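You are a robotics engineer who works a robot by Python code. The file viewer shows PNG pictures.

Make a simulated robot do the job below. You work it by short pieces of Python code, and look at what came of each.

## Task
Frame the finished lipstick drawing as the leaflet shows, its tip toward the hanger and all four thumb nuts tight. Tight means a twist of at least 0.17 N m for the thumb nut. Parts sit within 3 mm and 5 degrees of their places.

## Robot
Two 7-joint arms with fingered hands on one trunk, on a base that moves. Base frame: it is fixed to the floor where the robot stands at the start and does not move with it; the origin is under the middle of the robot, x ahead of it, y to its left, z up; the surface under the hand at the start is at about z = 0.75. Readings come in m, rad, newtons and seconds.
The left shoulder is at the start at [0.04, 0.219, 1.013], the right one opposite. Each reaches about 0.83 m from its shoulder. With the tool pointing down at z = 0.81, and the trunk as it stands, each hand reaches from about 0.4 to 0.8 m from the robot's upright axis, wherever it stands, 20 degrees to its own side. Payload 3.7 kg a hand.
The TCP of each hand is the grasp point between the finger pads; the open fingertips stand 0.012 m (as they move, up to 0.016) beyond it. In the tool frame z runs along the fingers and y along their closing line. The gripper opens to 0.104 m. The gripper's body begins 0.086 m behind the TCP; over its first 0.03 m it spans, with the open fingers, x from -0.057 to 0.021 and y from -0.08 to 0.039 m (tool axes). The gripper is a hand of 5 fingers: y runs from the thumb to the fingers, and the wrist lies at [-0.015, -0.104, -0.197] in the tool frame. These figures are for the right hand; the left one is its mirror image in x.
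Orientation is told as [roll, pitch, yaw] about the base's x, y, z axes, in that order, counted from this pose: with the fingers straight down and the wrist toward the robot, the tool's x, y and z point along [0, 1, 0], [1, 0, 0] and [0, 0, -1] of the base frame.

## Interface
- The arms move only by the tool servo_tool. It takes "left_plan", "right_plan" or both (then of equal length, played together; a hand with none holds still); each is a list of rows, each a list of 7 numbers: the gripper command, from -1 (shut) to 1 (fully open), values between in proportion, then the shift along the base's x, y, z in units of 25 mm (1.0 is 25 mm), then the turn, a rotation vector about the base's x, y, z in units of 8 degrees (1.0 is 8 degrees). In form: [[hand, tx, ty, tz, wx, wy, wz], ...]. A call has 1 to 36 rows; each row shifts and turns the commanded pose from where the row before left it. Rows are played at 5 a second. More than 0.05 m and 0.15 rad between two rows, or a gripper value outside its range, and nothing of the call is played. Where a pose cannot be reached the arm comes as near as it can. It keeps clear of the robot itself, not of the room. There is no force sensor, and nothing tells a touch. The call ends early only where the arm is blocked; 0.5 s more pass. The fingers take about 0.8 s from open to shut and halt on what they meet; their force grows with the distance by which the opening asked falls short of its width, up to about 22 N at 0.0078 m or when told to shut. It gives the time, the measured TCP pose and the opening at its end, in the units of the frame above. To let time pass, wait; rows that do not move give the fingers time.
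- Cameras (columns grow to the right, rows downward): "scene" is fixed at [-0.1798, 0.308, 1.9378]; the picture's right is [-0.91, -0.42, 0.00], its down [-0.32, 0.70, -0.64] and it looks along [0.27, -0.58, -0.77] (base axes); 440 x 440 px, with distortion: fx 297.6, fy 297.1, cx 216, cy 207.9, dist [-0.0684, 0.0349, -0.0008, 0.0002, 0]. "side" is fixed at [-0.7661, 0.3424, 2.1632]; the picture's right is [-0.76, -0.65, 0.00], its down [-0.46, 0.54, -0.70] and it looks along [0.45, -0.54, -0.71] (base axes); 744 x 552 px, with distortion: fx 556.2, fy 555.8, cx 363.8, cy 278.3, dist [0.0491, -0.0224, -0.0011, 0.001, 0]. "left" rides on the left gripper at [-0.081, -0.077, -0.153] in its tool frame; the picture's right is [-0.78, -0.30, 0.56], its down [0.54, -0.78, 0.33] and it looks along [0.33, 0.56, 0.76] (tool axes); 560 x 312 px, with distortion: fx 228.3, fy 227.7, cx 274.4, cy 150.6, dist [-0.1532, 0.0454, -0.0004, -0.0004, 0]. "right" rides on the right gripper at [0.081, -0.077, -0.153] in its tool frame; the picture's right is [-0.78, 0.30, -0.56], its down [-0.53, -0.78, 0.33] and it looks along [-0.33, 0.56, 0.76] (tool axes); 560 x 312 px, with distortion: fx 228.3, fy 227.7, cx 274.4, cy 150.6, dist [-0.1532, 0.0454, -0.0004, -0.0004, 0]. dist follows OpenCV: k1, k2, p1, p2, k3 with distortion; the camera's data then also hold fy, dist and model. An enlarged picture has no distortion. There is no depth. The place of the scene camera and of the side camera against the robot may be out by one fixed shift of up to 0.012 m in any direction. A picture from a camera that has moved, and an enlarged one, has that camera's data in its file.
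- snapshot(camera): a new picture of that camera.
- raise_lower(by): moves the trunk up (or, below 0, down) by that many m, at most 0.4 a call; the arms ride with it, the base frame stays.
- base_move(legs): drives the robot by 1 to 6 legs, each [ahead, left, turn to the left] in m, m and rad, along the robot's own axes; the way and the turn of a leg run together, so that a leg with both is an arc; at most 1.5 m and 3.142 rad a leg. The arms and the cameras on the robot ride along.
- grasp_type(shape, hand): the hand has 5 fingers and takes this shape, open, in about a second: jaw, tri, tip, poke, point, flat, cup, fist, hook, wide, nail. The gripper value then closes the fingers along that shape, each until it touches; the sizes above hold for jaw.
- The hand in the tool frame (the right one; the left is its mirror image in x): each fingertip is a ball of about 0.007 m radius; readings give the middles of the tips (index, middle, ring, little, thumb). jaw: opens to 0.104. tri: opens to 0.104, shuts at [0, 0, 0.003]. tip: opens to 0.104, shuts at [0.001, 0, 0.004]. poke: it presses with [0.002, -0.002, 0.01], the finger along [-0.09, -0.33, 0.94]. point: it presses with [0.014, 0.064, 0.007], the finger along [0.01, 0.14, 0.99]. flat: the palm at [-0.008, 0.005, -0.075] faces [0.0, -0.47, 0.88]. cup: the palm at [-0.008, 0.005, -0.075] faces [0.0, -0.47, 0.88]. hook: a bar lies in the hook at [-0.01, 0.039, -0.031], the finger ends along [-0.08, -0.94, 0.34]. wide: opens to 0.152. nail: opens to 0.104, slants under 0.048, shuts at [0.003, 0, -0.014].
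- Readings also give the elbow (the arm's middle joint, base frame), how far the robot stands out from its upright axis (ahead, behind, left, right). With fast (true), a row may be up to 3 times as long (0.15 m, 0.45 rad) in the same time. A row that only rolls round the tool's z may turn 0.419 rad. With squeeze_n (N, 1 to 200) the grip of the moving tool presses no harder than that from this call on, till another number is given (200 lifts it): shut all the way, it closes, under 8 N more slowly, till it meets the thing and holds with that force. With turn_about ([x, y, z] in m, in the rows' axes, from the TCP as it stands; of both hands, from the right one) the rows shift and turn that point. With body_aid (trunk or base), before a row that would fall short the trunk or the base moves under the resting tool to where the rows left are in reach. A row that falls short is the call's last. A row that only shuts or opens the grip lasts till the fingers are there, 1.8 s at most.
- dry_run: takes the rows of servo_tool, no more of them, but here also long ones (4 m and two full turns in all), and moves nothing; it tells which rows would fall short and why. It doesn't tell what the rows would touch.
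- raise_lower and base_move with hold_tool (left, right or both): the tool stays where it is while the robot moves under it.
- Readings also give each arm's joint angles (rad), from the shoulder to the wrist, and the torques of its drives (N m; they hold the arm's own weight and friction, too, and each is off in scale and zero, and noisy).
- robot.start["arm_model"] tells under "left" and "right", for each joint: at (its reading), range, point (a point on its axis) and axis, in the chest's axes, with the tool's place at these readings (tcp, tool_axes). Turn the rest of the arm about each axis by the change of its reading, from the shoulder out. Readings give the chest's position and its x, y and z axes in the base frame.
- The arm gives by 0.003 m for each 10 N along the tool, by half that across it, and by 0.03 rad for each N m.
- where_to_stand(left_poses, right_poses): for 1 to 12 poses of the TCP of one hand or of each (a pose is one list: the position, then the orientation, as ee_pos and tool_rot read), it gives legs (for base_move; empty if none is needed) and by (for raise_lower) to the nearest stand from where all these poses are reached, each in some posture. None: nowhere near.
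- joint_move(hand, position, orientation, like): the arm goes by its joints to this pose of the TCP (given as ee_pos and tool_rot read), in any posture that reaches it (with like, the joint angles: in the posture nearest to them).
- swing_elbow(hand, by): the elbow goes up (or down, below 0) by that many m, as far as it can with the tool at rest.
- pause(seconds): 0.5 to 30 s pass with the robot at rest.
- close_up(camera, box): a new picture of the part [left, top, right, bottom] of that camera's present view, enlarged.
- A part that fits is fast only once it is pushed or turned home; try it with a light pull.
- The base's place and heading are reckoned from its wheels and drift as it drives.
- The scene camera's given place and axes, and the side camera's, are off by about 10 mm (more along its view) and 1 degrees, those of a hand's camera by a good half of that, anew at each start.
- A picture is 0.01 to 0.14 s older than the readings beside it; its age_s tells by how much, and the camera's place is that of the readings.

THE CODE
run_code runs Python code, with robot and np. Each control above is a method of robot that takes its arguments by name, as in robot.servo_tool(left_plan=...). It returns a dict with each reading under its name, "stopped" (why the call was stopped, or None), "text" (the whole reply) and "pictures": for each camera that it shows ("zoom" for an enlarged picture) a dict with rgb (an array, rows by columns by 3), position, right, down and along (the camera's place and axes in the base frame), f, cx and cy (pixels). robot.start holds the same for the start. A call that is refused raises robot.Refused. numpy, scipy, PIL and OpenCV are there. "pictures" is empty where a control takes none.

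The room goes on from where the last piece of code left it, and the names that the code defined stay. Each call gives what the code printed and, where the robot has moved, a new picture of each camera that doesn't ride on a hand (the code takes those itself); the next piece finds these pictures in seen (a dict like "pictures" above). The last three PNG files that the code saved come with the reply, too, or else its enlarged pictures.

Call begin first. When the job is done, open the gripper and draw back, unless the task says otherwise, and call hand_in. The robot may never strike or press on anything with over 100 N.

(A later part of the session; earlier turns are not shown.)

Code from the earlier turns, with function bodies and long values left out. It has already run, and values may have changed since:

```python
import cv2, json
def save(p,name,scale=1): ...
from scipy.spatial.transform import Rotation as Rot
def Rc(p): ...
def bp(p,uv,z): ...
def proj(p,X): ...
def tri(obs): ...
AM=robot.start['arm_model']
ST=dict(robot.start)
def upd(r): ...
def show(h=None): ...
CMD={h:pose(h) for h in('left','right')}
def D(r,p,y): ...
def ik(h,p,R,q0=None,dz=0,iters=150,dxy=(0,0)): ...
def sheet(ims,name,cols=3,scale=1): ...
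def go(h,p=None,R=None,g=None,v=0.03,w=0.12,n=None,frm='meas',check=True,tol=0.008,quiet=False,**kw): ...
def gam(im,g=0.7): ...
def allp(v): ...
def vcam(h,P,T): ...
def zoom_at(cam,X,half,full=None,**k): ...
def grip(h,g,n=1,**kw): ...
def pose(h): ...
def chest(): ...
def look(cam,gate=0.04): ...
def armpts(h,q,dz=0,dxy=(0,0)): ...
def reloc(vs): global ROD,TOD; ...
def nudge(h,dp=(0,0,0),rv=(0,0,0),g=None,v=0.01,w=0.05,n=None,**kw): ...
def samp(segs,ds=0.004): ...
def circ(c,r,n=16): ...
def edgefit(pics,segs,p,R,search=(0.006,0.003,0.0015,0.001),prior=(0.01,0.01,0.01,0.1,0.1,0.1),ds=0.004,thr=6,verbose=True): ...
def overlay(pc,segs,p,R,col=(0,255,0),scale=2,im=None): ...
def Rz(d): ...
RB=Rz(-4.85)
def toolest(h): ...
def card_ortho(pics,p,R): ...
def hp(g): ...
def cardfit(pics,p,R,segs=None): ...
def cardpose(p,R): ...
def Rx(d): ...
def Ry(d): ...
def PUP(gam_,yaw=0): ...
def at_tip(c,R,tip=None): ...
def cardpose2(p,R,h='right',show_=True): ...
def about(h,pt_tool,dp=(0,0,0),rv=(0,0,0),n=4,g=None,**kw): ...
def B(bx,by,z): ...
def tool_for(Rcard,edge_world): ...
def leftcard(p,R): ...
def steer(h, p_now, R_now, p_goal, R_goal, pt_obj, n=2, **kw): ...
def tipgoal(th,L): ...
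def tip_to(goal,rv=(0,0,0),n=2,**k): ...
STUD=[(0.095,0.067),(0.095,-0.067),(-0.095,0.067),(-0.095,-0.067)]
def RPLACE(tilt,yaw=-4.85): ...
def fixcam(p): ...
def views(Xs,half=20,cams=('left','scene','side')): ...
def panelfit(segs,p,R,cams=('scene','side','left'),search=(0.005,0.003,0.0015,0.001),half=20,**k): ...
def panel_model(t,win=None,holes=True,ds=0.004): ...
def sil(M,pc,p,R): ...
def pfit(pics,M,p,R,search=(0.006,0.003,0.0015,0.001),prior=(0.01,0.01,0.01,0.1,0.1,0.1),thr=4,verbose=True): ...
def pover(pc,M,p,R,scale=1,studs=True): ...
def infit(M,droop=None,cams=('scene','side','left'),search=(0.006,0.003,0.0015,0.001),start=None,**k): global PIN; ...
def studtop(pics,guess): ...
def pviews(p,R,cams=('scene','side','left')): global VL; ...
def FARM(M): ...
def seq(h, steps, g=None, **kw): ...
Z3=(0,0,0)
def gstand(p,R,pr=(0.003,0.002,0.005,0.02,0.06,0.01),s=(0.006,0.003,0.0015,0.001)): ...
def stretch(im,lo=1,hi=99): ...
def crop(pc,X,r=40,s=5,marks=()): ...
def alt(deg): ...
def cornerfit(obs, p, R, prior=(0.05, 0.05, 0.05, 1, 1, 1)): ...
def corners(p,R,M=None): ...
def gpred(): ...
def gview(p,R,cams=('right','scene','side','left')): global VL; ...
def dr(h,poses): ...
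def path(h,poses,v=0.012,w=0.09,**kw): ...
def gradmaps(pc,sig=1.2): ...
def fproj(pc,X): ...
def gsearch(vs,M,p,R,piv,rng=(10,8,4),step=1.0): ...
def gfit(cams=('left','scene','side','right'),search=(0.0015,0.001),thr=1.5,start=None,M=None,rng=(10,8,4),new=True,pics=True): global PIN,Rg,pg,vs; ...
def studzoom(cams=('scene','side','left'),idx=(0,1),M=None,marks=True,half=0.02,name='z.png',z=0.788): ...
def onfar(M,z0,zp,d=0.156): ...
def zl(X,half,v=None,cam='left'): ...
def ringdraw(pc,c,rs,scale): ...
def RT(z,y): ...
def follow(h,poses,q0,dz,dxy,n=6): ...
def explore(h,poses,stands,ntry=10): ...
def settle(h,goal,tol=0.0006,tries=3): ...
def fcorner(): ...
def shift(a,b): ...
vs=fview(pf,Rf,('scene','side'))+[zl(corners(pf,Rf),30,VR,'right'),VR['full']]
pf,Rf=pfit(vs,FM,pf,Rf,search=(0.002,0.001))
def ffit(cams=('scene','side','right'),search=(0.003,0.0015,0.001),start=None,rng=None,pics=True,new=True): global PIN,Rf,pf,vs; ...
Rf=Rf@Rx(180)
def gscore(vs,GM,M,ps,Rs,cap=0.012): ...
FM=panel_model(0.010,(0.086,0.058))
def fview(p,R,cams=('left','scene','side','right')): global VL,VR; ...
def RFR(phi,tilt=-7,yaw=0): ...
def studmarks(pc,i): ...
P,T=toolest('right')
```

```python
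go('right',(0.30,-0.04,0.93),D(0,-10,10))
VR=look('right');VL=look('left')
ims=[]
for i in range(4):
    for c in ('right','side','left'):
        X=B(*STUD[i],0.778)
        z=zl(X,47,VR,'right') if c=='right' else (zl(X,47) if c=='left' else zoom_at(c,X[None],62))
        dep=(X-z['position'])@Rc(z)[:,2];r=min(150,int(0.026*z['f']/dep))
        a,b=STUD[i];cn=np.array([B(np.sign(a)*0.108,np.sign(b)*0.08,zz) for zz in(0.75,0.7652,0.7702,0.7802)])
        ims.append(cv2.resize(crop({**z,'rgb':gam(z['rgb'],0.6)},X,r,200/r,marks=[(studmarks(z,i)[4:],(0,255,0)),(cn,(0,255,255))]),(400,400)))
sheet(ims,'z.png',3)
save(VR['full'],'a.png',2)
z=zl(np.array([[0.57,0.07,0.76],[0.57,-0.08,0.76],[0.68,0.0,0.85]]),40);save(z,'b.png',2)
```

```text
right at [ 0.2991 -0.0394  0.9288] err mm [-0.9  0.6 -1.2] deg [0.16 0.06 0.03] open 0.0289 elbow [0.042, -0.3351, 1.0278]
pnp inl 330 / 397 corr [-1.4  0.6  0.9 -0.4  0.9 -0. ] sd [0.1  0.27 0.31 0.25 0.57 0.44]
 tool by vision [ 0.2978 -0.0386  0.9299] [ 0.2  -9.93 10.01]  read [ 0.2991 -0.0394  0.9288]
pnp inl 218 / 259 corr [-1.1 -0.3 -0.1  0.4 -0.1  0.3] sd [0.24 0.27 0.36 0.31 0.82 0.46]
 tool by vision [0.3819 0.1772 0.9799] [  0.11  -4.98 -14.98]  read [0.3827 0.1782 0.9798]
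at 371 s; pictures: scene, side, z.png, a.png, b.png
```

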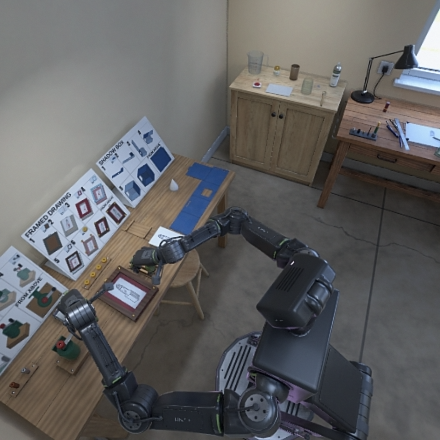

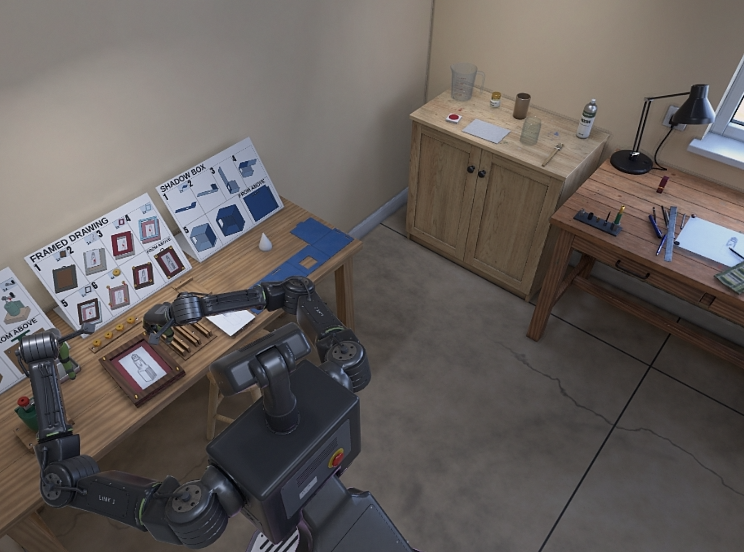

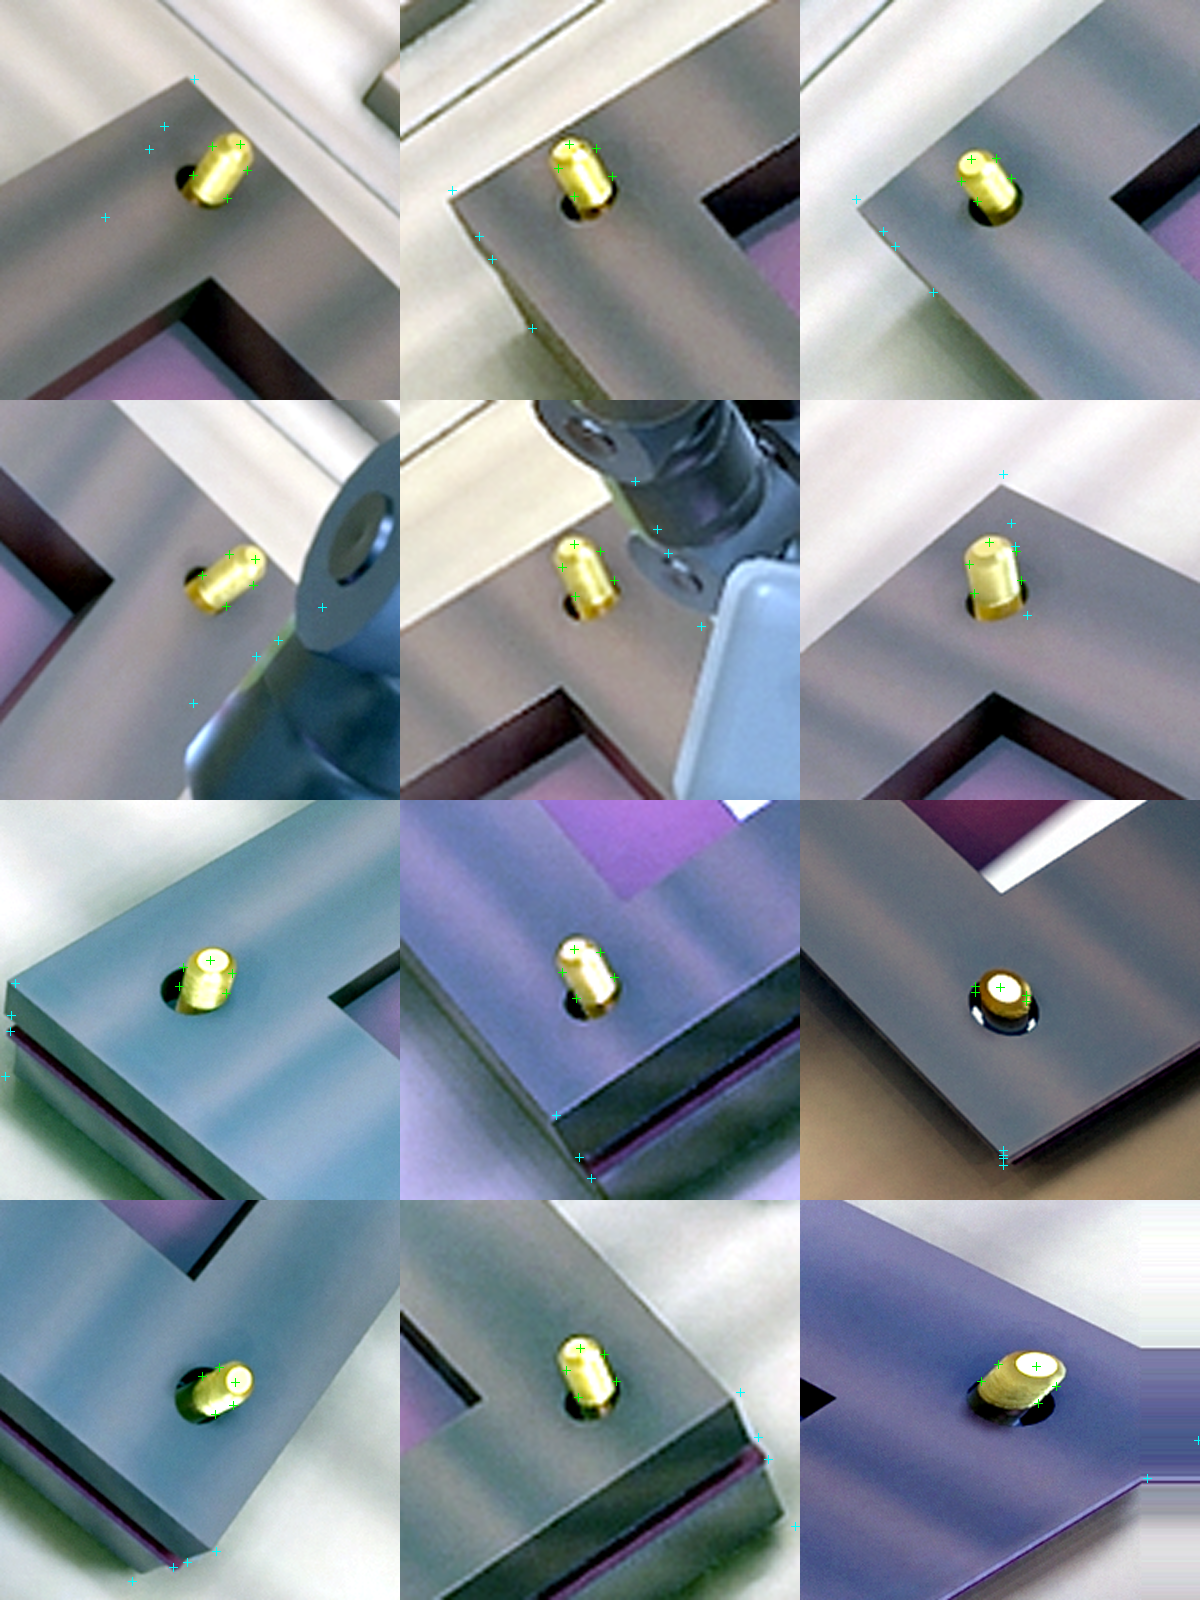

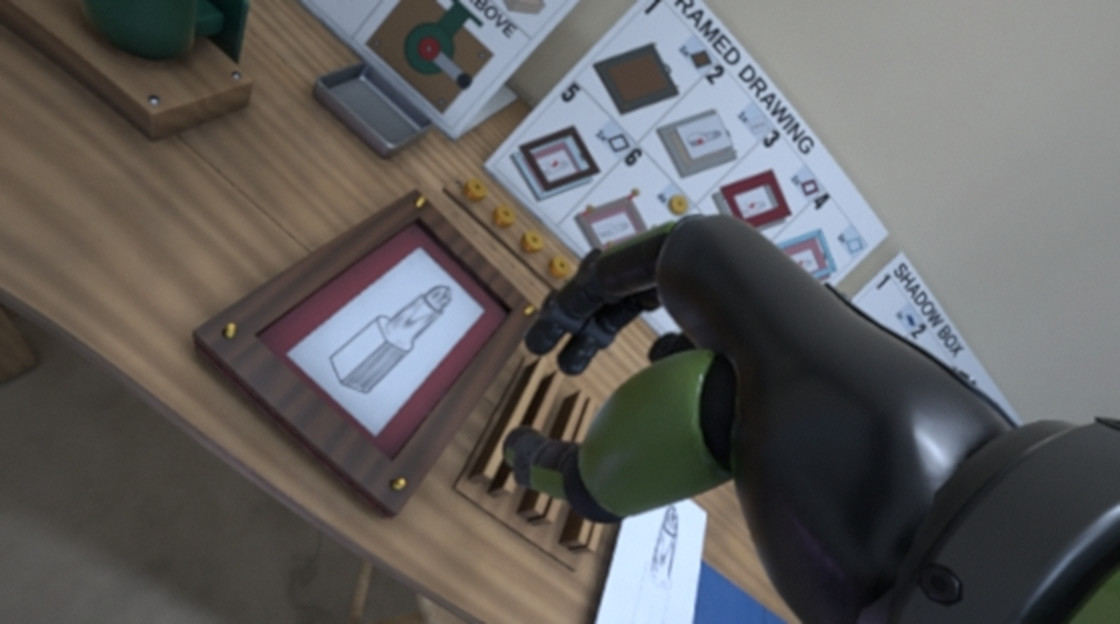

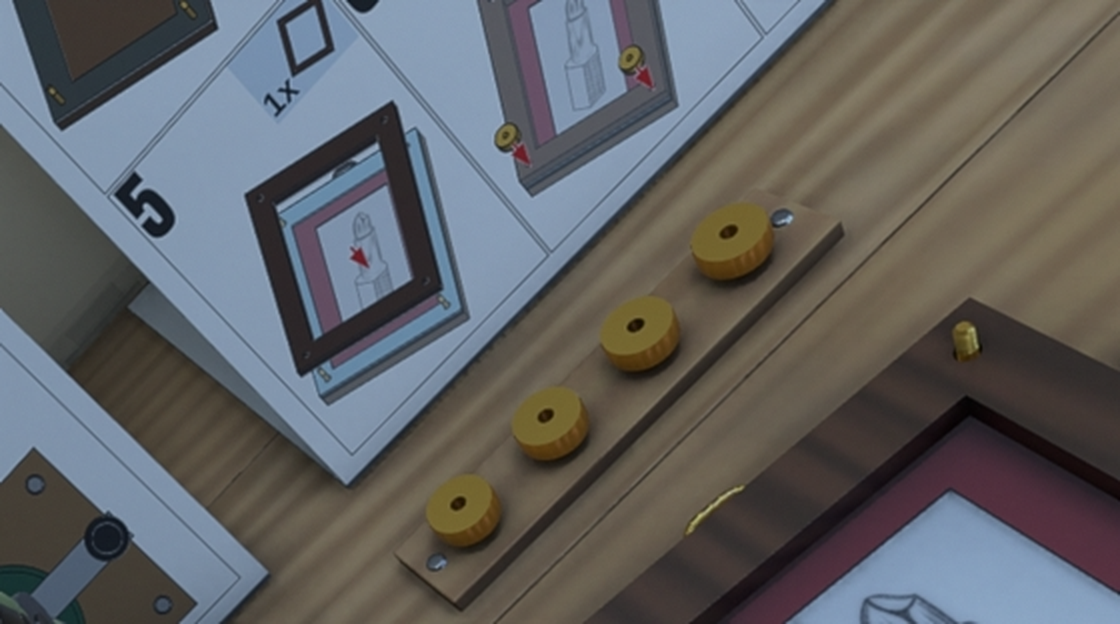

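```python
def yawrange(h,p,q0,dz,dxy,y0=0):
    rg=np.array(AM[h]['range']);q,e=ik(h,p,D(0,0,y0),q0,dz,100,dxy)
    if e>1e-3: return None
    out=[];el=[]
    for s in(1,-1):
        qq=q;y=y0
        while abs(y)<260:
            q2,e=ik(h,p,D(0,0,y+s*10),qq,dz,40,dxy)
            if e>1e-3 or np.minimum(q2-rg[:,0],rg[:,1]-q2).min()<0.06: break
            qq=q2;y+=s*10;el.append(armpts(h,qq,dz,dxy)[0])
        out.append(y)
    return out
q0=np.array(ST['right_joint angles']);print(q0,chest()[0])
for dx in(0.1,0.15,0.2,0.25):
    for dz in(0,0.07,0.14):
        print(dx,dz,[yawrange('right',B(a,b,0.795),q0,dz,(dx,0)) for a,b in STUD],[yawrange('right',(0.57,y,0.775),q0,dz,(dx,0),20) for y in(0.055,-0.066)])
```

```text
[ 1.374  0.436 -1.22   1.698  0.728 -1.401  0.997] [-0.2834 -0.0001  1.0782]
0.1 0 [[40, 0], [70, -50], [150, -30], [180, -20]] [None, None]
0.1 0.07 [None, [60, -50], [140, -50], [210, -40]] [None, None]
0.1 0.14 [None, [50, -30], [120, -50], [180, -60]] [None, None]
0.15 0 [[70, -30], [100, -80], [180, -10], [190, -10]] [None, [40, -30]]
0.15 0.07 [[70, -20], [90, -70], [170, -30], [230, -20]] [None, [20, -10]]
0.15 0.14 [[50, -10], [80, -60], [150, -50], [230, -40]] [None, None]
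0.2 0 [[100, -40], [130, -50], [200, 0], [210, 0]] [[60, -20], [70, -60]]
0.2 0.07 [[90, -40], [120, -100], [200, -10], [250, -10]] [[40, -10], [60, -50]]
0.2 0.14 [[80, -30], [100, -80], [180, -30], [80, -30]] [None, [40, -30]]
0.25 0 [[130, -40], [160, -30], [220, 0], [10, 0]] [[80, -40], [100, -80]]
0.25 0.07 [[120, -50], [160, -50], [220, 0], [260, 0]] [[80, -30], [90, -70]]
0.25 0.14 [[110, -40], [140, -80], [90, -20], [90, -20]] [[60, -20], [70, -60]]
at 371 s; pictures: none, as the robot has not moved
```

```python
r=upd(robot.base_move(legs=[[0.22,0,0]]));print(r['stopped'],r['text'][-400:])
CMD['left']=pose('left');CMD['right']=pose('right')
VR=look('right',0.06);VL=look('left',0.06);reloc([VR,VL])
save(VR['full'],'a.png',2);save(VL['full'],'b.png',2)
show('left');show('right');print(ST['left_elbow'],ST['stands out'])
```

```text
None , -1.22, 1.698, 0.728, -1.401, 0.998]
right_joint torques: [16.48, 0.44, 6.35, 2.11, -0.7, 0.35, -0.11]
right_elbow: [0.2705, -0.3339, 1.0295]
trunk travel left (down, up): [-0.316, 0.155]
robot x, y, heading: [-0.0585, 0.0036, 0.004]
stands out: [0.746, 0.39, 0.415, 0.406]
chest position: [-0.0573, 0.0011, 1.077]
chest axes: [[1.0, 0.0035, -0.0029], [-0.0035, 1.0, -0.0003], [0.0029, 0.0004, 1.0]]
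pnp inl 232 / 291 corr [-3.6 -0.5  0.2  0.5  0.7  1.8] sd [0.09 0.15 0.16 0.22 0.49 0.36]
 tool by vision [ 0.5225 -0.0362  0.9288] [ 0.23 -9.87 10.13]  read [ 0.5262 -0.0366  0.9282]
pnp inl 166 / 252 corr [-4.4 -0.7 -1.6 -0.1 -0.7  0.3] sd [0.21 0.16 0.17 0.34 0.73 0.35]
 tool by vision [0.606  0.1794 0.9798] [ -0.18  -4.88 -14.85]  read [0.6106 0.1807 0.9807]
odom->map yaw 0.204 t [-0.0023 -0.0001  0.    ]
left pos [0.6094 0.1781 0.9807] rpy [ -0.23  -4.81 -14.95] open 0.1028 q [ 1.32  0.42 -0.73  1.23  0.84 -1.43  0.24] t 373.6
right pos [ 0.5245 -0.0389  0.9282] rpy [ 0.17 -9.85  9.97] open 0.0289 q [ 1.37  0.44 -1.22  1.7   0.73 -1.4   1.  ] t 373.6
[0.2648, 0.3399, 1.0247] [0.746, 0.39, 0.415, 0.406]
at 374 s; pictures: scene, side, a.png, b.png
```

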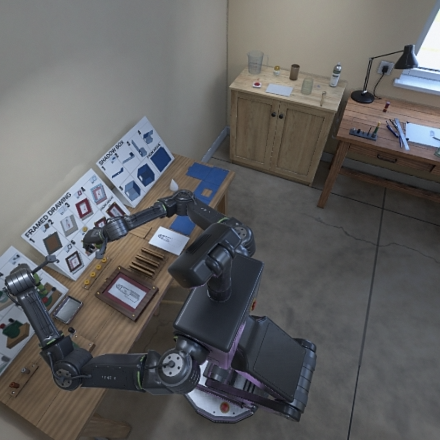

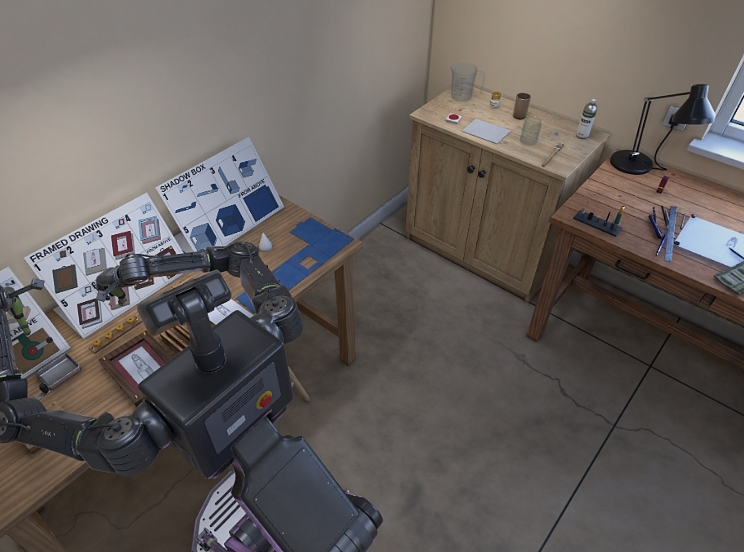

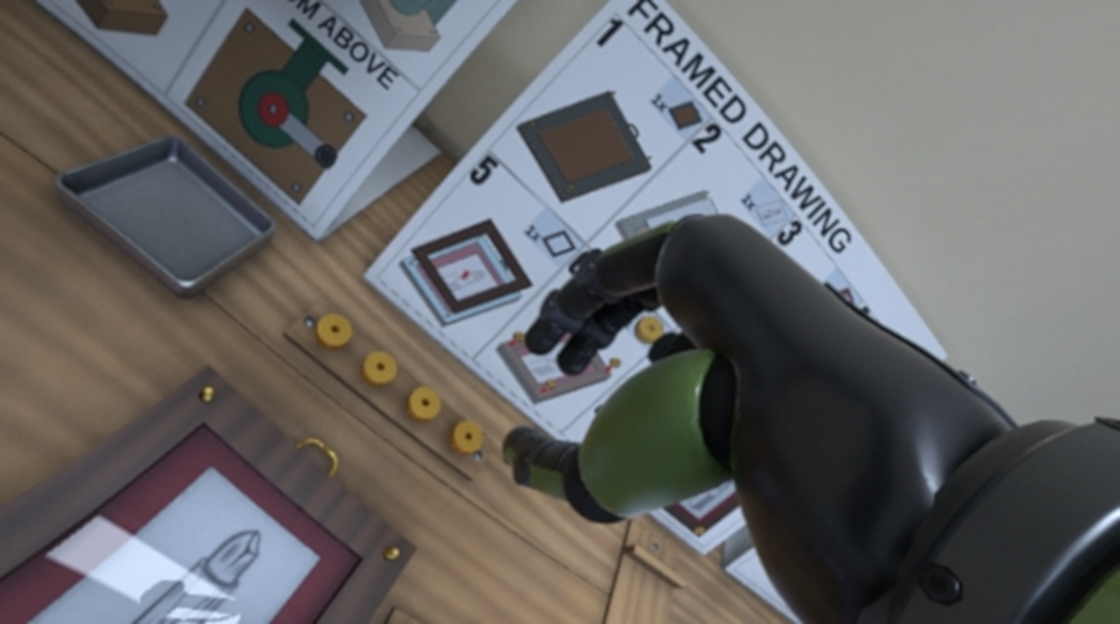

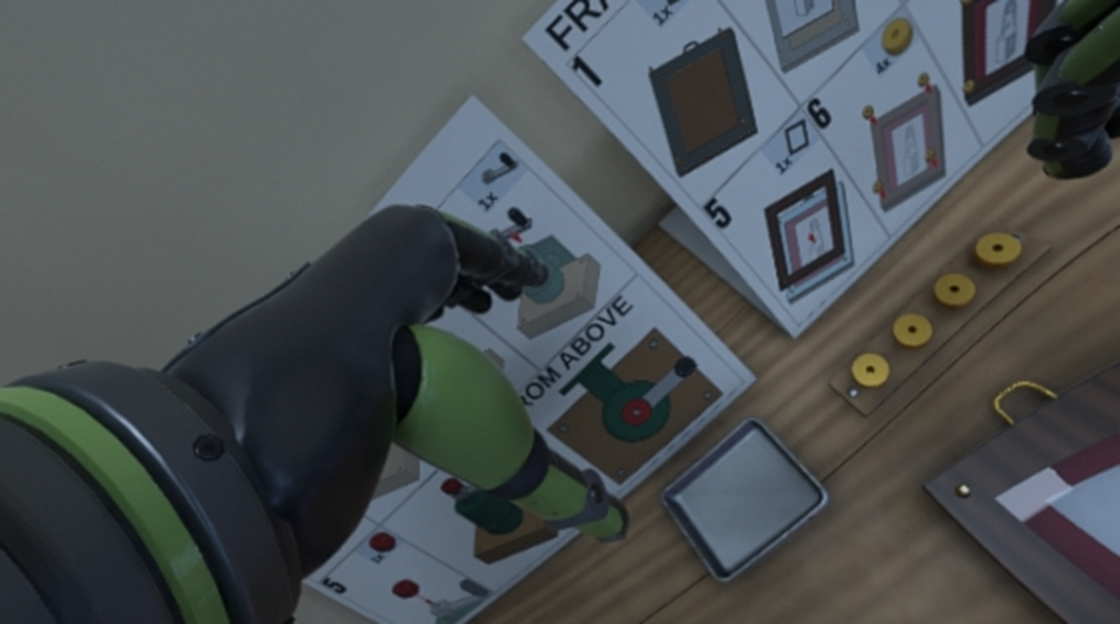

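```python
def holecentre(pc,X,rr=0.0065):
    dep=(X-pc['position'])@Rc(pc)[:,2];u=proj(pc,X)[0];r=rr*pc['f']/dep
    g=cv2.GaussianBlur(np.asarray(pc['rgb']).astype(np.float32)[...,:2].sum(2),(0,0),0.7);yy,xx=np.mgrid[:g.shape[0],:g.shape[1]]
    for it in range(3):
        m=(xx-u[0])**2+(yy-u[1])**2<r*r;hi=np.percentile(g[m],70);lo=g[m].min();w=np.clip((hi*0.8-g)/(hi*0.8-max(lo,hi*0.62)+1e-6),0,1)*m
        u=np.array([(w*xx).sum(),(w*yy).sum()])/w.sum();r=0.0045*pc['f']/dep
    return u
NUT=[np.array([0.570,y,0.772]) for y in(0.055,0.015,-0.026,-0.066)]
ims=[]
for k in range(4):
    zs_=[zl(NUT[k],47,VR,'right'),zl(NUT[k],47),zoom_at('side',NUT[k][None],62)]
    for it in range(2):
        X,res=tri([(z,holecentre(z,NUT[k],0.009 if it==0 else 0.006)) for z in zs_]);NUT[k]=X
    print(k,X,np.round(res,4))
    for z in zs_:
        r=int(0.022*z['f']/((X-z['position'])@Rc(z)[:,2]));ring=np.array([X+[0.012*np.cos(a),0.012*np.sin(a),0] for a in np.arange(8)*np.pi/4]+[X])
        ims.append(cv2.resize(crop(z,X,r,200/r,marks=[(ring,(0,255,0)),(ring[:8]-[0,0,0.01],(255,0,0))]),(400,400)))
sheet(ims,'z.png',3)
```

```text
0 [0.5709 0.0555 0.7714] [0.0001 0.     0.0001]
1 [0.5707 0.0156 0.7715] [0.0001 0.     0.0001]
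2 [ 0.5706 -0.0244  0.7717] [0.0002 0.0001 0.0001]
3 [ 0.5705 -0.0644  0.7716] [0.0001 0.0002 0.0001]
at 374 s; pictures: z.png
```

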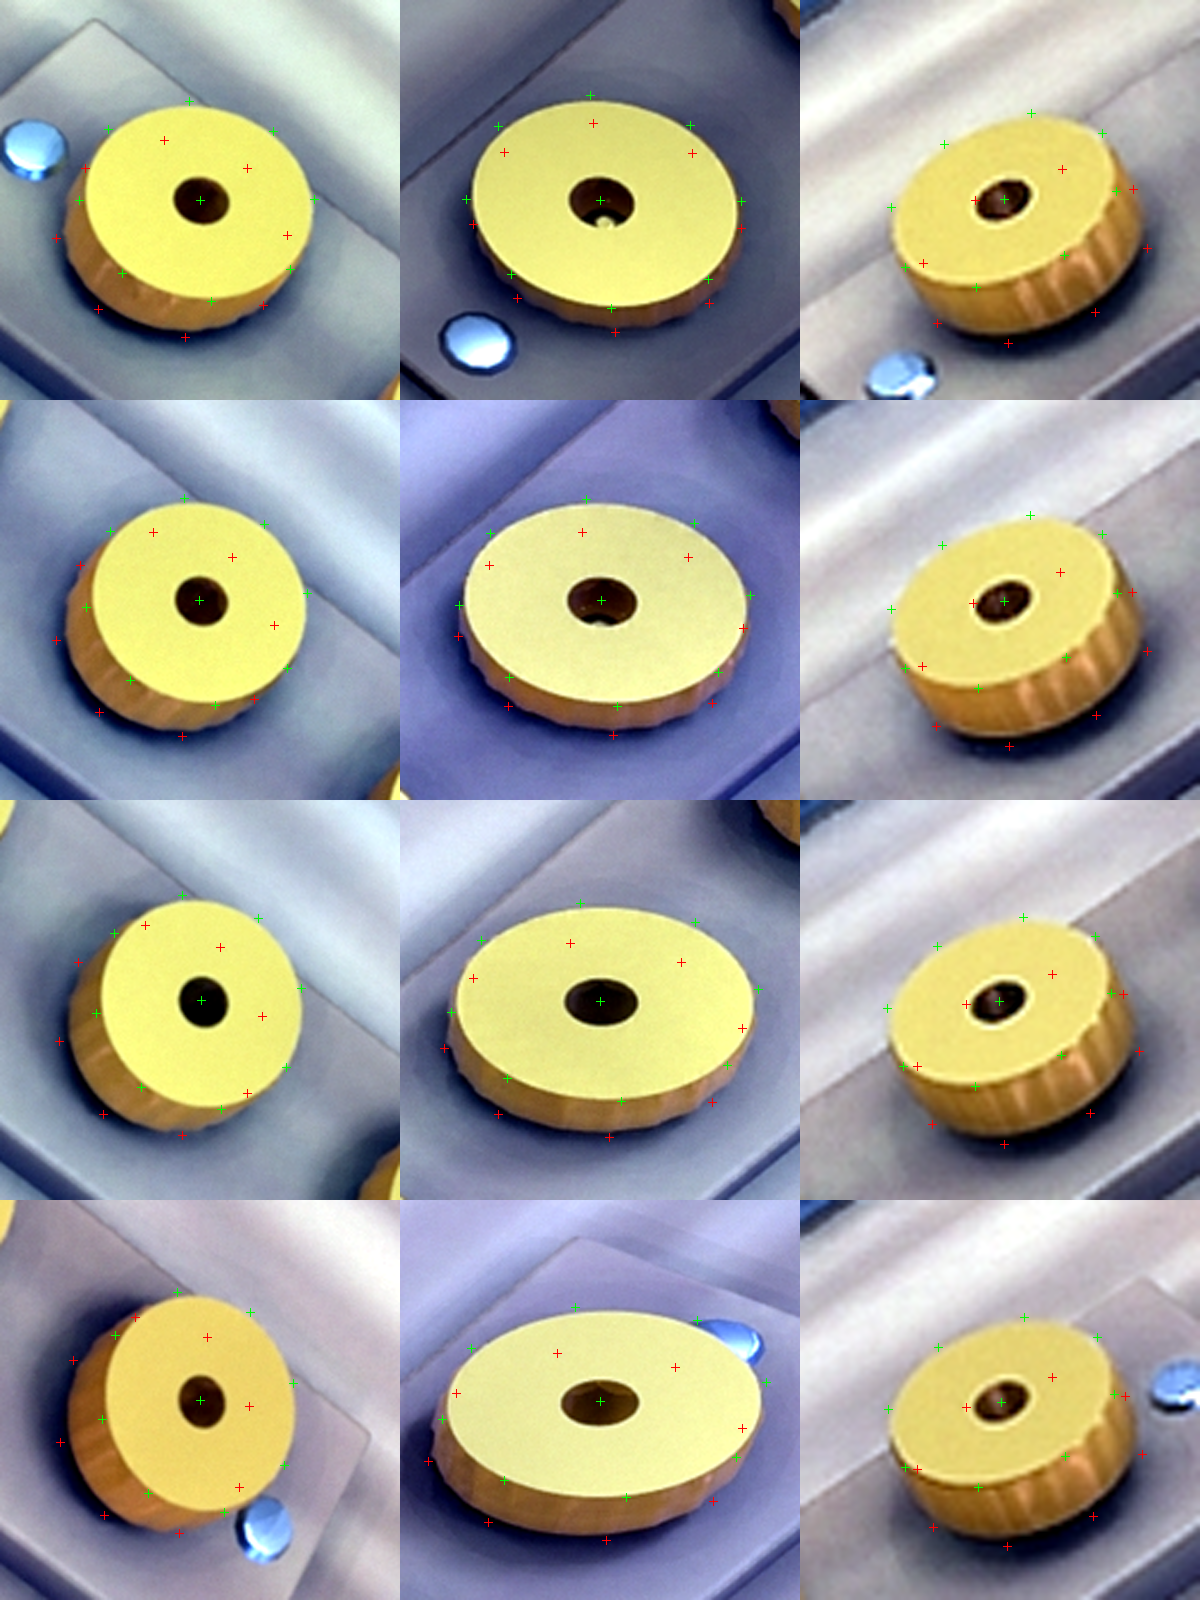

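```python
NUT=[np.array([0.5707,0.0556-0.04*k,0.7715]) for k in range(4)]
q0=np.array(ST['left_joint angles'])
for p,R in [((0.46,0.15,0.90),D(0,0,-35)),((0.42,0.14,0.88),D(0,0,-45)),((0.34,0.092,0.795),D(0,0,-45)),((0.34,0.092,0.795),D(0,0,-70))]:
    q,e=ik('left',p,R,q0);c=vcam('left',np.array(p),R);print(e.round(4),q.round(2),armpts('left',q)[0],proj(c,[B(a,b,0.79) for a,b in STUD]+[NUT[3]]).round().tolist())
grip('right',-0.25)
go('right',NUT[3]+[0,0,0.05],D(0,0,10),v=0.025)
go('left',(0.47,0.16,0.94),D(0,0,-35))
VR=look('right');VL=look('left');save(VR['full'],'a.png',2);save(VL['full'],'b.png',2)
```

```text
0.0 [ 1.    0.64 -0.69  1.82  1.04 -1.5   0.21] [0.2045 0.4004 0.9472] [[336.0, 148.0], [386.0, 64.0], [511.0, 235.0], [612.0, 100.0], [334.0, 60.0]]
0.0001 [ 0.91  0.69 -0.68  1.93  1.12 -1.47  0.1 ] [0.1844 0.4137 0.9334] [[293.0, 145.0], [329.0, 63.0], [453.0, 194.0], [489.0, 70.0], [286.0, 68.0]]
0.0 [ 0.67  0.7  -0.83  2.19  0.84 -1.36  0.31] [0.1418 0.4151 0.8874] [[198.0, 146.0], [242.0, 58.0], [326.0, 207.0], [384.0, 56.0], [214.0, 66.0]]
0.0001 [ 0.7   0.69 -0.78  2.04  1.19 -1.32 -0.24] [0.1495 0.4142 0.8935] [[182.0, 194.0], [201.0, 102.0], [330.0, 182.0], [325.0, 51.0], [174.0, 122.0]]
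right open 0.0376 [[0.0086, 0.0262, 0.0043], [-0.0088, 0.027, 0.0034], [-0.0251, -0.0073, -0.0549], [-0.0368, -0.0082, -0.0619], [-0.0002, -0.0266, 0.0026]]
right at [ 0.5711 -0.0639  0.8234] err mm [0.4 0.5 1.9] deg [ 0.15  0.14 -0.29] open 0.0377 elbow [0.2723, -0.3116, 0.9892]
left at [0.4693 0.1574 0.9415] err mm [-0.7 -2.6  1.5] deg [ 0.14 -0.1  -0.21] open 0.1028 elbow [0.2193, 0.3921, 0.9667]
pnp inl 90 / 147 corr [-0.6  0.8 -0.  -0.2 -0.   1.5] sd [0.14 0.27 0.2  0.59 0.98 1.  ]
 tool by vision [ 0.5703 -0.0632  0.8239] [0.17 0.03 9.72]  read [ 0.5713 -0.0638  0.8235]
pnp inl 167 / 196 corr [-0.3  0.7 -0.2  0.1  0.2 -0.8] sd [0.24 0.3  0.33 0.41 0.82 0.65]
 tool by vision [0.4689 0.1579 0.9419] [  0.18  -0.05 -35.22]  read [0.4693 0.1574 0.9415]
at 378 s; pictures: scene, side, a.png, b.png
```

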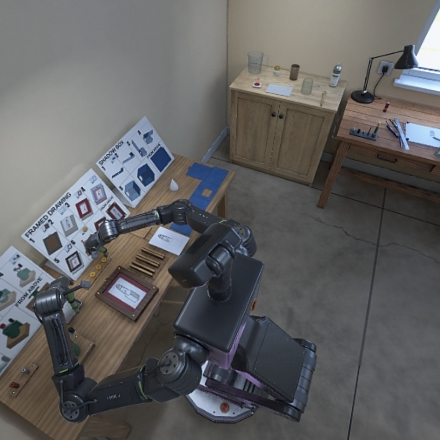

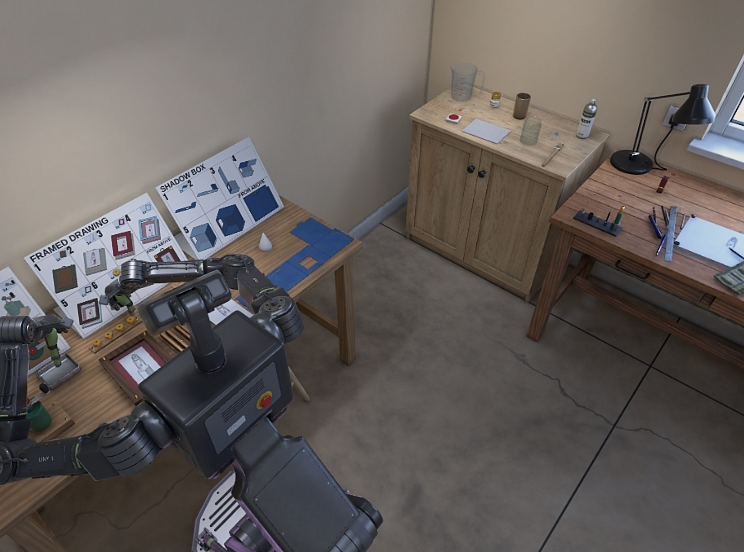

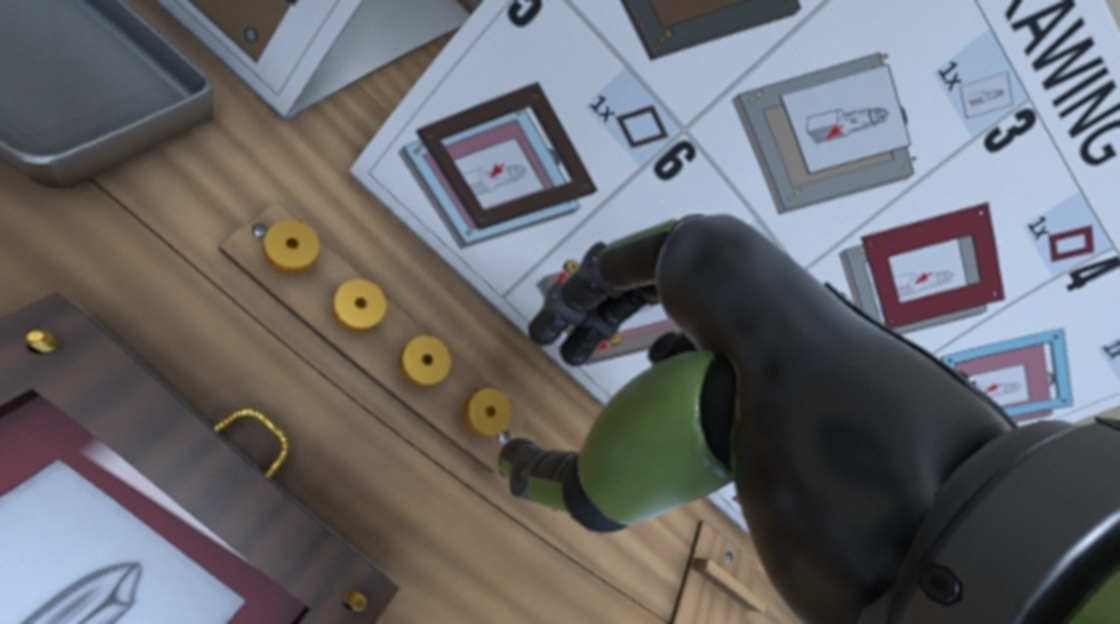

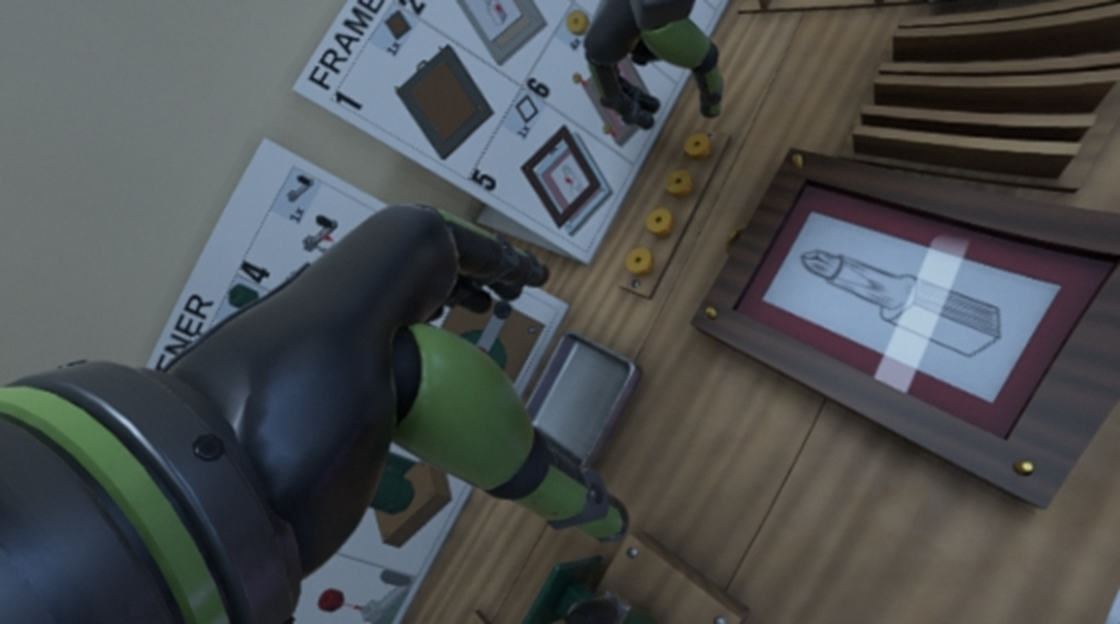

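```python
print(tri([(VR['full'],(260/2-.25,231/2-.25)),(VL['full'],(637/2-.25,284/2-.25))]))
print(tri([(VR['full'],(221/2-.25,243/2-.25)),(VL['full'],(652/2-.25,297/2-.25))]))
Rp=D(0,0,10)
goal=NUT[3]+Rp@np.array([0,-0.0012,0])+[0,0,0.0015]
nudge('right',goal+[0,0,0.012]-VR['tool'][0],v=0.012)
VR=settle('right',goal+[0,0,0.012],tol=0.0007)
nudge('right',(0,0,-0.012),v=0.004)
VR=settle('right',goal,tol=0.0007)
def nutviews(X,cams=('right','left','side'),half=0.03,name='z.png',marks=None):
    ims=[];out=[]
    for c in cams:
        z=zl(X,47,VR,'right') if c=='right' else (zl(X,47) if c=='left' else zoom_at(c,X[None],62 if c=='side' else 37))
        r=min(155,int(half*z['f']/((X-z['position'])@Rc(z)[:,2])));out.append(z)
        ims.append(cv2.resize(crop({**z,'rgb':gam(z['rgb'],0.7)},X,r,250/r,marks=[(marks,(0,255,0))] if marks is not None else ()),(500,500)))
    sheet(ims,name,len(cams));return out
VL=look('left');nutviews(NUT[3]);
```

```text
(array([0.5702, 0.073 , 0.7576]), [0.000526529683803617, 0.0005265296838037659])
(array([0.553 , 0.0792, 0.7563]), [0.00187969736130792, 0.00187969736130813])
right at [ 0.5688 -0.0669  0.7836] err mm [-1.1 -1.2  1. ] deg [ 0.17  0.03 -0.4 ] open 0.0377 elbow [0.2707, -0.3115, 0.9759]
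pnp inl 55 / 95 corr [ 0.7 -0.2 -0.5  1.3 -2.4  3.2] sd [0.18 0.38 0.31 0.9  1.6  1.55]
 tool by vision [ 0.5703 -0.0652  0.7837] [ 0.24 -0.1   9.86]  read [ 0.5688 -0.0669  0.7836]
  err mm [-0.8  0.6  1.3]
pnp inl 47 / 84 corr [-0.6  0.1  0.   0.2  1.3  1.2] sd [0.15 0.34 0.29 0.87 1.47 1.36]
 tool by vision [ 0.5695 -0.0649  0.7847] [0.17 0.09 9.68]  read [ 0.5702 -0.0644  0.7845]
  err mm [0.  0.3 0.3]
right at [ 0.5693 -0.0653  0.7719] err mm [ 0.1 -0.1  0.2] deg [ 0.11  0.02 -0.4 ] open 0.0377 elbow [0.266, -0.3117, 0.9695]
pnp inl 49 / 90 corr [-0.4  0.8  0.3  1.7 -0.8  0.7] sd [0.15 0.34 0.27 0.85 1.36 1.4 ]
 tool by vision [ 0.5694 -0.0643  0.7725] [ 0.17 -0.06  9.72]  read [ 0.5693 -0.0653  0.7719]
  err mm [ 0.1 -0.3  0.5]
pnp inl 193 / 230 corr [-0.3  0.6 -0.3 -0.   0.7 -1.1] sd [0.22 0.29 0.35 0.41 0.86 0.63]
 tool by vision [0.4687 0.1582 0.9415] [  0.19  -0.01 -35.15]  read [0.4692 0.1579 0.9412]
at 381 s; pictures: scene, side, z.png
```

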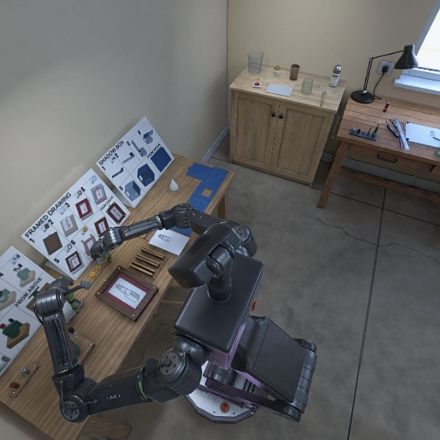

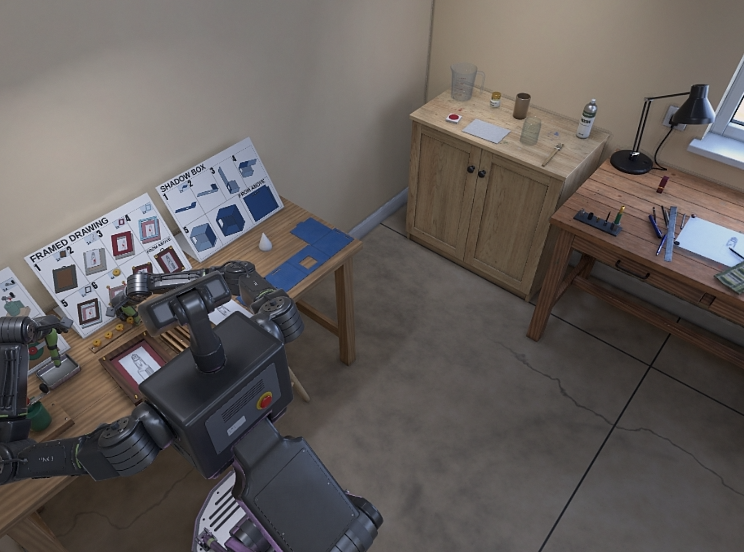

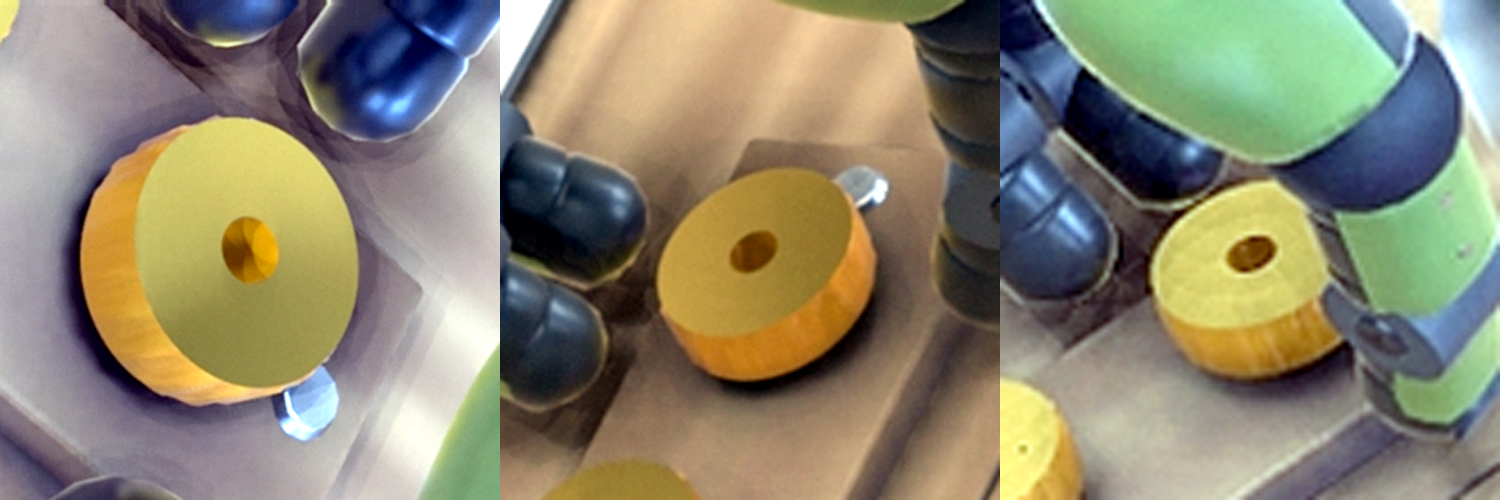

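```python
grip('right',-0.5,squeeze_n=8);grip('right',-1)
nudge('right',(0,0,0.012),v=0.003);nudge('right',(0,0,0.028),v=0.008)
print(ST['right_fingertips'])
VR=look('right');VL=look('left');P,T=VR['tool']
Xn=P+T@np.array([0,0.0012,0.001])
zs_=nutviews(Xn,('right','left','scene'))
```

```text
right open 0.0248 [[0.0078, 0.0186, 0.0031], [-0.0088, 0.0177, 0.0034], [-0.0259, -0.0064, -0.0575], [-0.0365, -0.0078, -0.0633], [0.0011, -0.0171, 0.0016]]
right open 0.0184 [[0.008, 0.0152, 0.004], [-0.0091, 0.0158, 0.0039], [-0.0252, -0.0066, -0.0578], [-0.0355, -0.0081, -0.0636], [0.0005, -0.0169, 0.0035]]
right at [ 0.5681 -0.0649  0.784 ] err mm [-1.1  0.3  0.3] deg [ 0.17  0.03 -0.4 ] open 0.0176 elbow [0.2657, -0.3123, 0.9794]
right at [ 0.5689 -0.0642  0.812 ] err mm [-0.3  1.   0.3] deg [ 0.07 -0.05 -0.23] open 0.0176 elbow [0.2725, -0.313, 0.9881]
[[0.008, 0.0152, 0.004], [-0.0093, 0.0151, 0.0044], [-0.0251, -0.0042, -0.0656], [-0.0372, -0.0053, -0.0708], [0.0005, -0.0169, 0.0035]]
pnp inl 76 / 134 corr [0.  0.7 0.2 0.6 0.7 0.2] sd [0.14 0.26 0.22 0.6  1.07 0.98]
 tool by vision [ 0.5689 -0.0636  0.8129] [0.17 0.03 9.72]  read [ 0.5689 -0.0642  0.812 ]
pnp inl 179 / 218 corr [-0.3  0.6 -0.1 -0.1  1.  -1.3] sd [0.24 0.29 0.33 0.39 0.82 0.65]
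 tool by vision [0.4687 0.1583 0.9417] [  0.17   0.   -35.16]  read [0.4692 0.1579 0.9412]
at 385 s; pictures: scene, side, z.png
```

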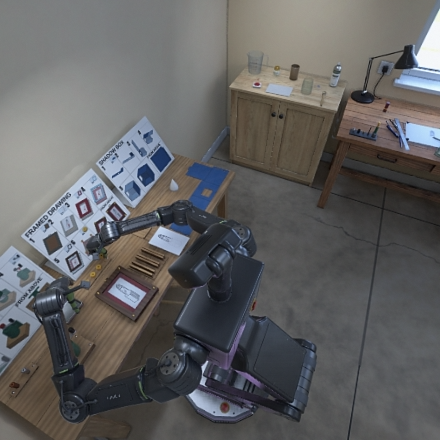

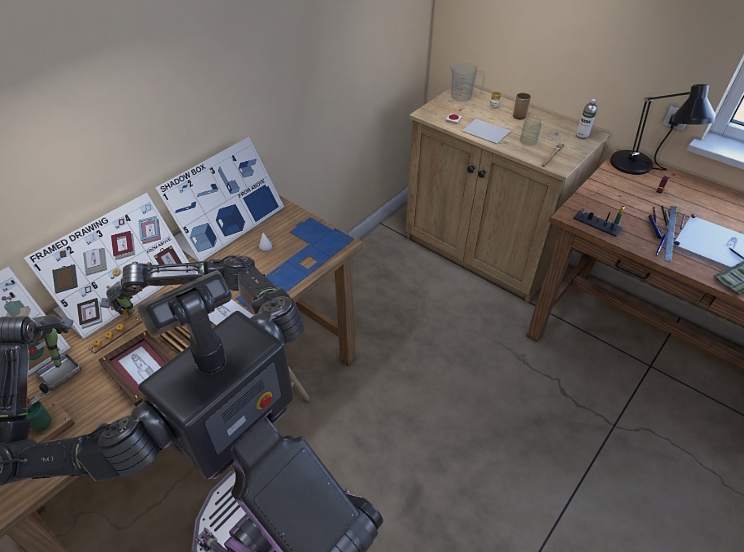

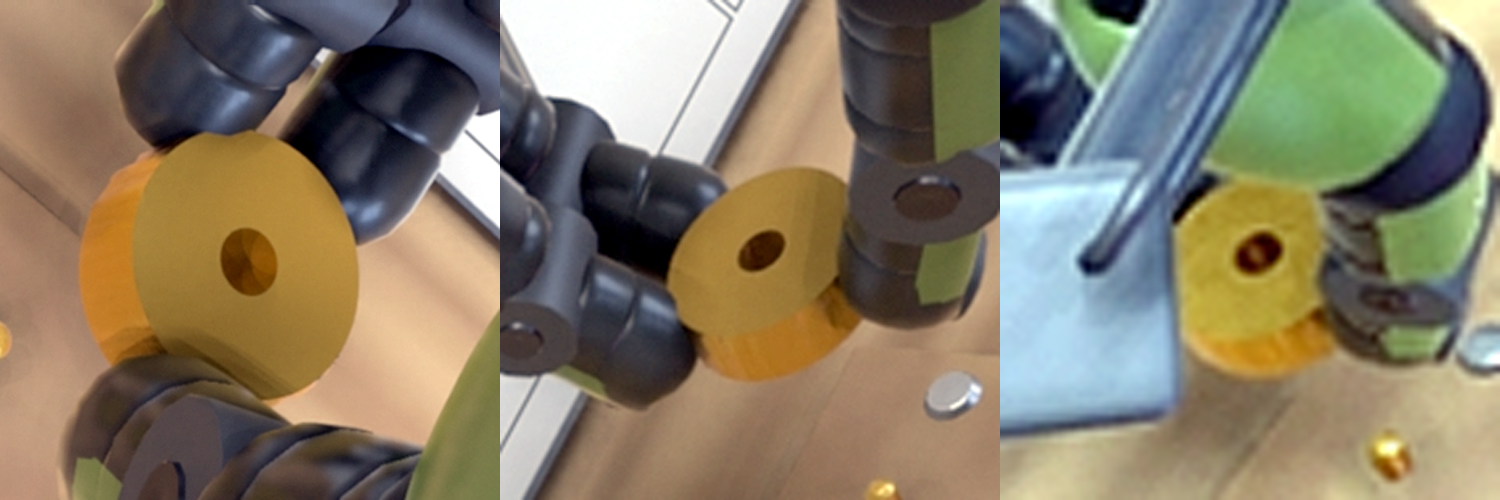

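```python
NSEG=circ((0,0,0),0.0115,36)+circ((0,0,0),0.0028,12)
def nutpose(X,cams=('right','left'),fit=True):
    zz=[zl(X,47,VR,'right') if c=='right' else (zl(X,47) if c=='left' else zoom_at(c,X[None],62 if c=='side' else 37)) for c in cams]
    if len(zz)>1:
        for rr in(0.006,0.005): X,res=tri([(z,holecentre(z,X,rr)) for z in zz])
    else:
        for rr in(0.006,0.005): X=bp(zz[0],holecentre(zz[0],X,rr),X[2])
        res=[0]
    R=np.eye(3)
    if fit: X2,R=edgefit(zz,NSEG,X,R,search=(0.001,0.0006),prior=(0.001,0.001,0.001,0.1,0.1,0.001),ds=0.002,thr=4,verbose=False)
    else: X2=X
    P,T=VR['tool'];print(' nut',X,'res',np.round(np.array(res)*1000,2),'edge',X2,'tilt',np.degrees(Rot.from_matrix(R).as_rotvec()).round(1),'in tool mm',(T.T@(X-P)*1000).round(2))
    return X,R,zz
X,R,zz=nutpose(Xn);NIN=VR['tool'][1].T@(X-VR['tool'][0])
nudge('right',(0,0,0.025),v=0.015)
S=B(*STUD[1],0.790)
path('right',[((0.52,-0.06,0.84),D(0,0,50)),(S+[0,0,0.035]-D(0,0,120)@NIN,D(0,0,120))],v=0.02,w=0.13)
show('right')
VR=look('right');VL=look('left');P,T=VR['tool']
X,R,zz=nutpose(P+T@NIN,('right',))
nutviews((X+S)/2,('right','left','scene'),0.04,marks=np.array([X,S]));save(VR['full'],'a.png',2)
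```

```text
nut [ 0.5685 -0.0632  0.8124] res [0.04 0.04] edge [ 0.5693 -0.0638  0.8116] tilt [-0.9 -0.4  0. ] in tool mm [ 0.42 -0.34  0.45]
right at [ 0.5681 -0.0645  0.836 ] err mm [-1.1  0.7 -0.7] deg [ 0.16  0.09 -0.23] open 0.0176 elbow [0.2749, -0.3149, 1.0013]
right 16 rows; at [ 0.4748 -0.0554  0.8259] err [ 0.6 -0.5  0.5] [0.05 0.49 0.01] open 0.0178 elbow [0.2861, -0.2795, 1.003]
right pos [ 0.4769 -0.057   0.8259] rpy [  0.4   -0.29 119.81] open 0.0178 q [ 1.31  0.26 -1.15  0.89  1.8  -1.63 -1.47] t 389.7
pnp inl 3 / 7 corr [-1.2  1.6 -2.1  3.8 -4.1 -1.8] sd [ 5.13  2.07  5.35 12.71 12.11  8.54]
 tool by vision [ 0.4733 -0.0525  0.825 ] [  0.07  -0.31 119.91]  read [ 0.4748 -0.0554  0.8259]
pnp inl 221 / 265 corr [-0.4  0.4  0.2 -0.6 -0.1 -1.5] sd [0.19 0.25 0.3  0.37 0.74 0.53]
 tool by vision [0.4688 0.1587 0.9414] [  0.17  -0.04 -35.16]  read [0.4688 0.1589 0.9399]
 nut [ 0.4732 -0.0534  0.8245] res [0] edge [ 0.4734 -0.0527  0.8249] tilt [0.1 0.1 0. ] in tool mm [ 0.52 -0.76  0.44]
at 390 s; pictures: scene, side, z.png, a.png
```

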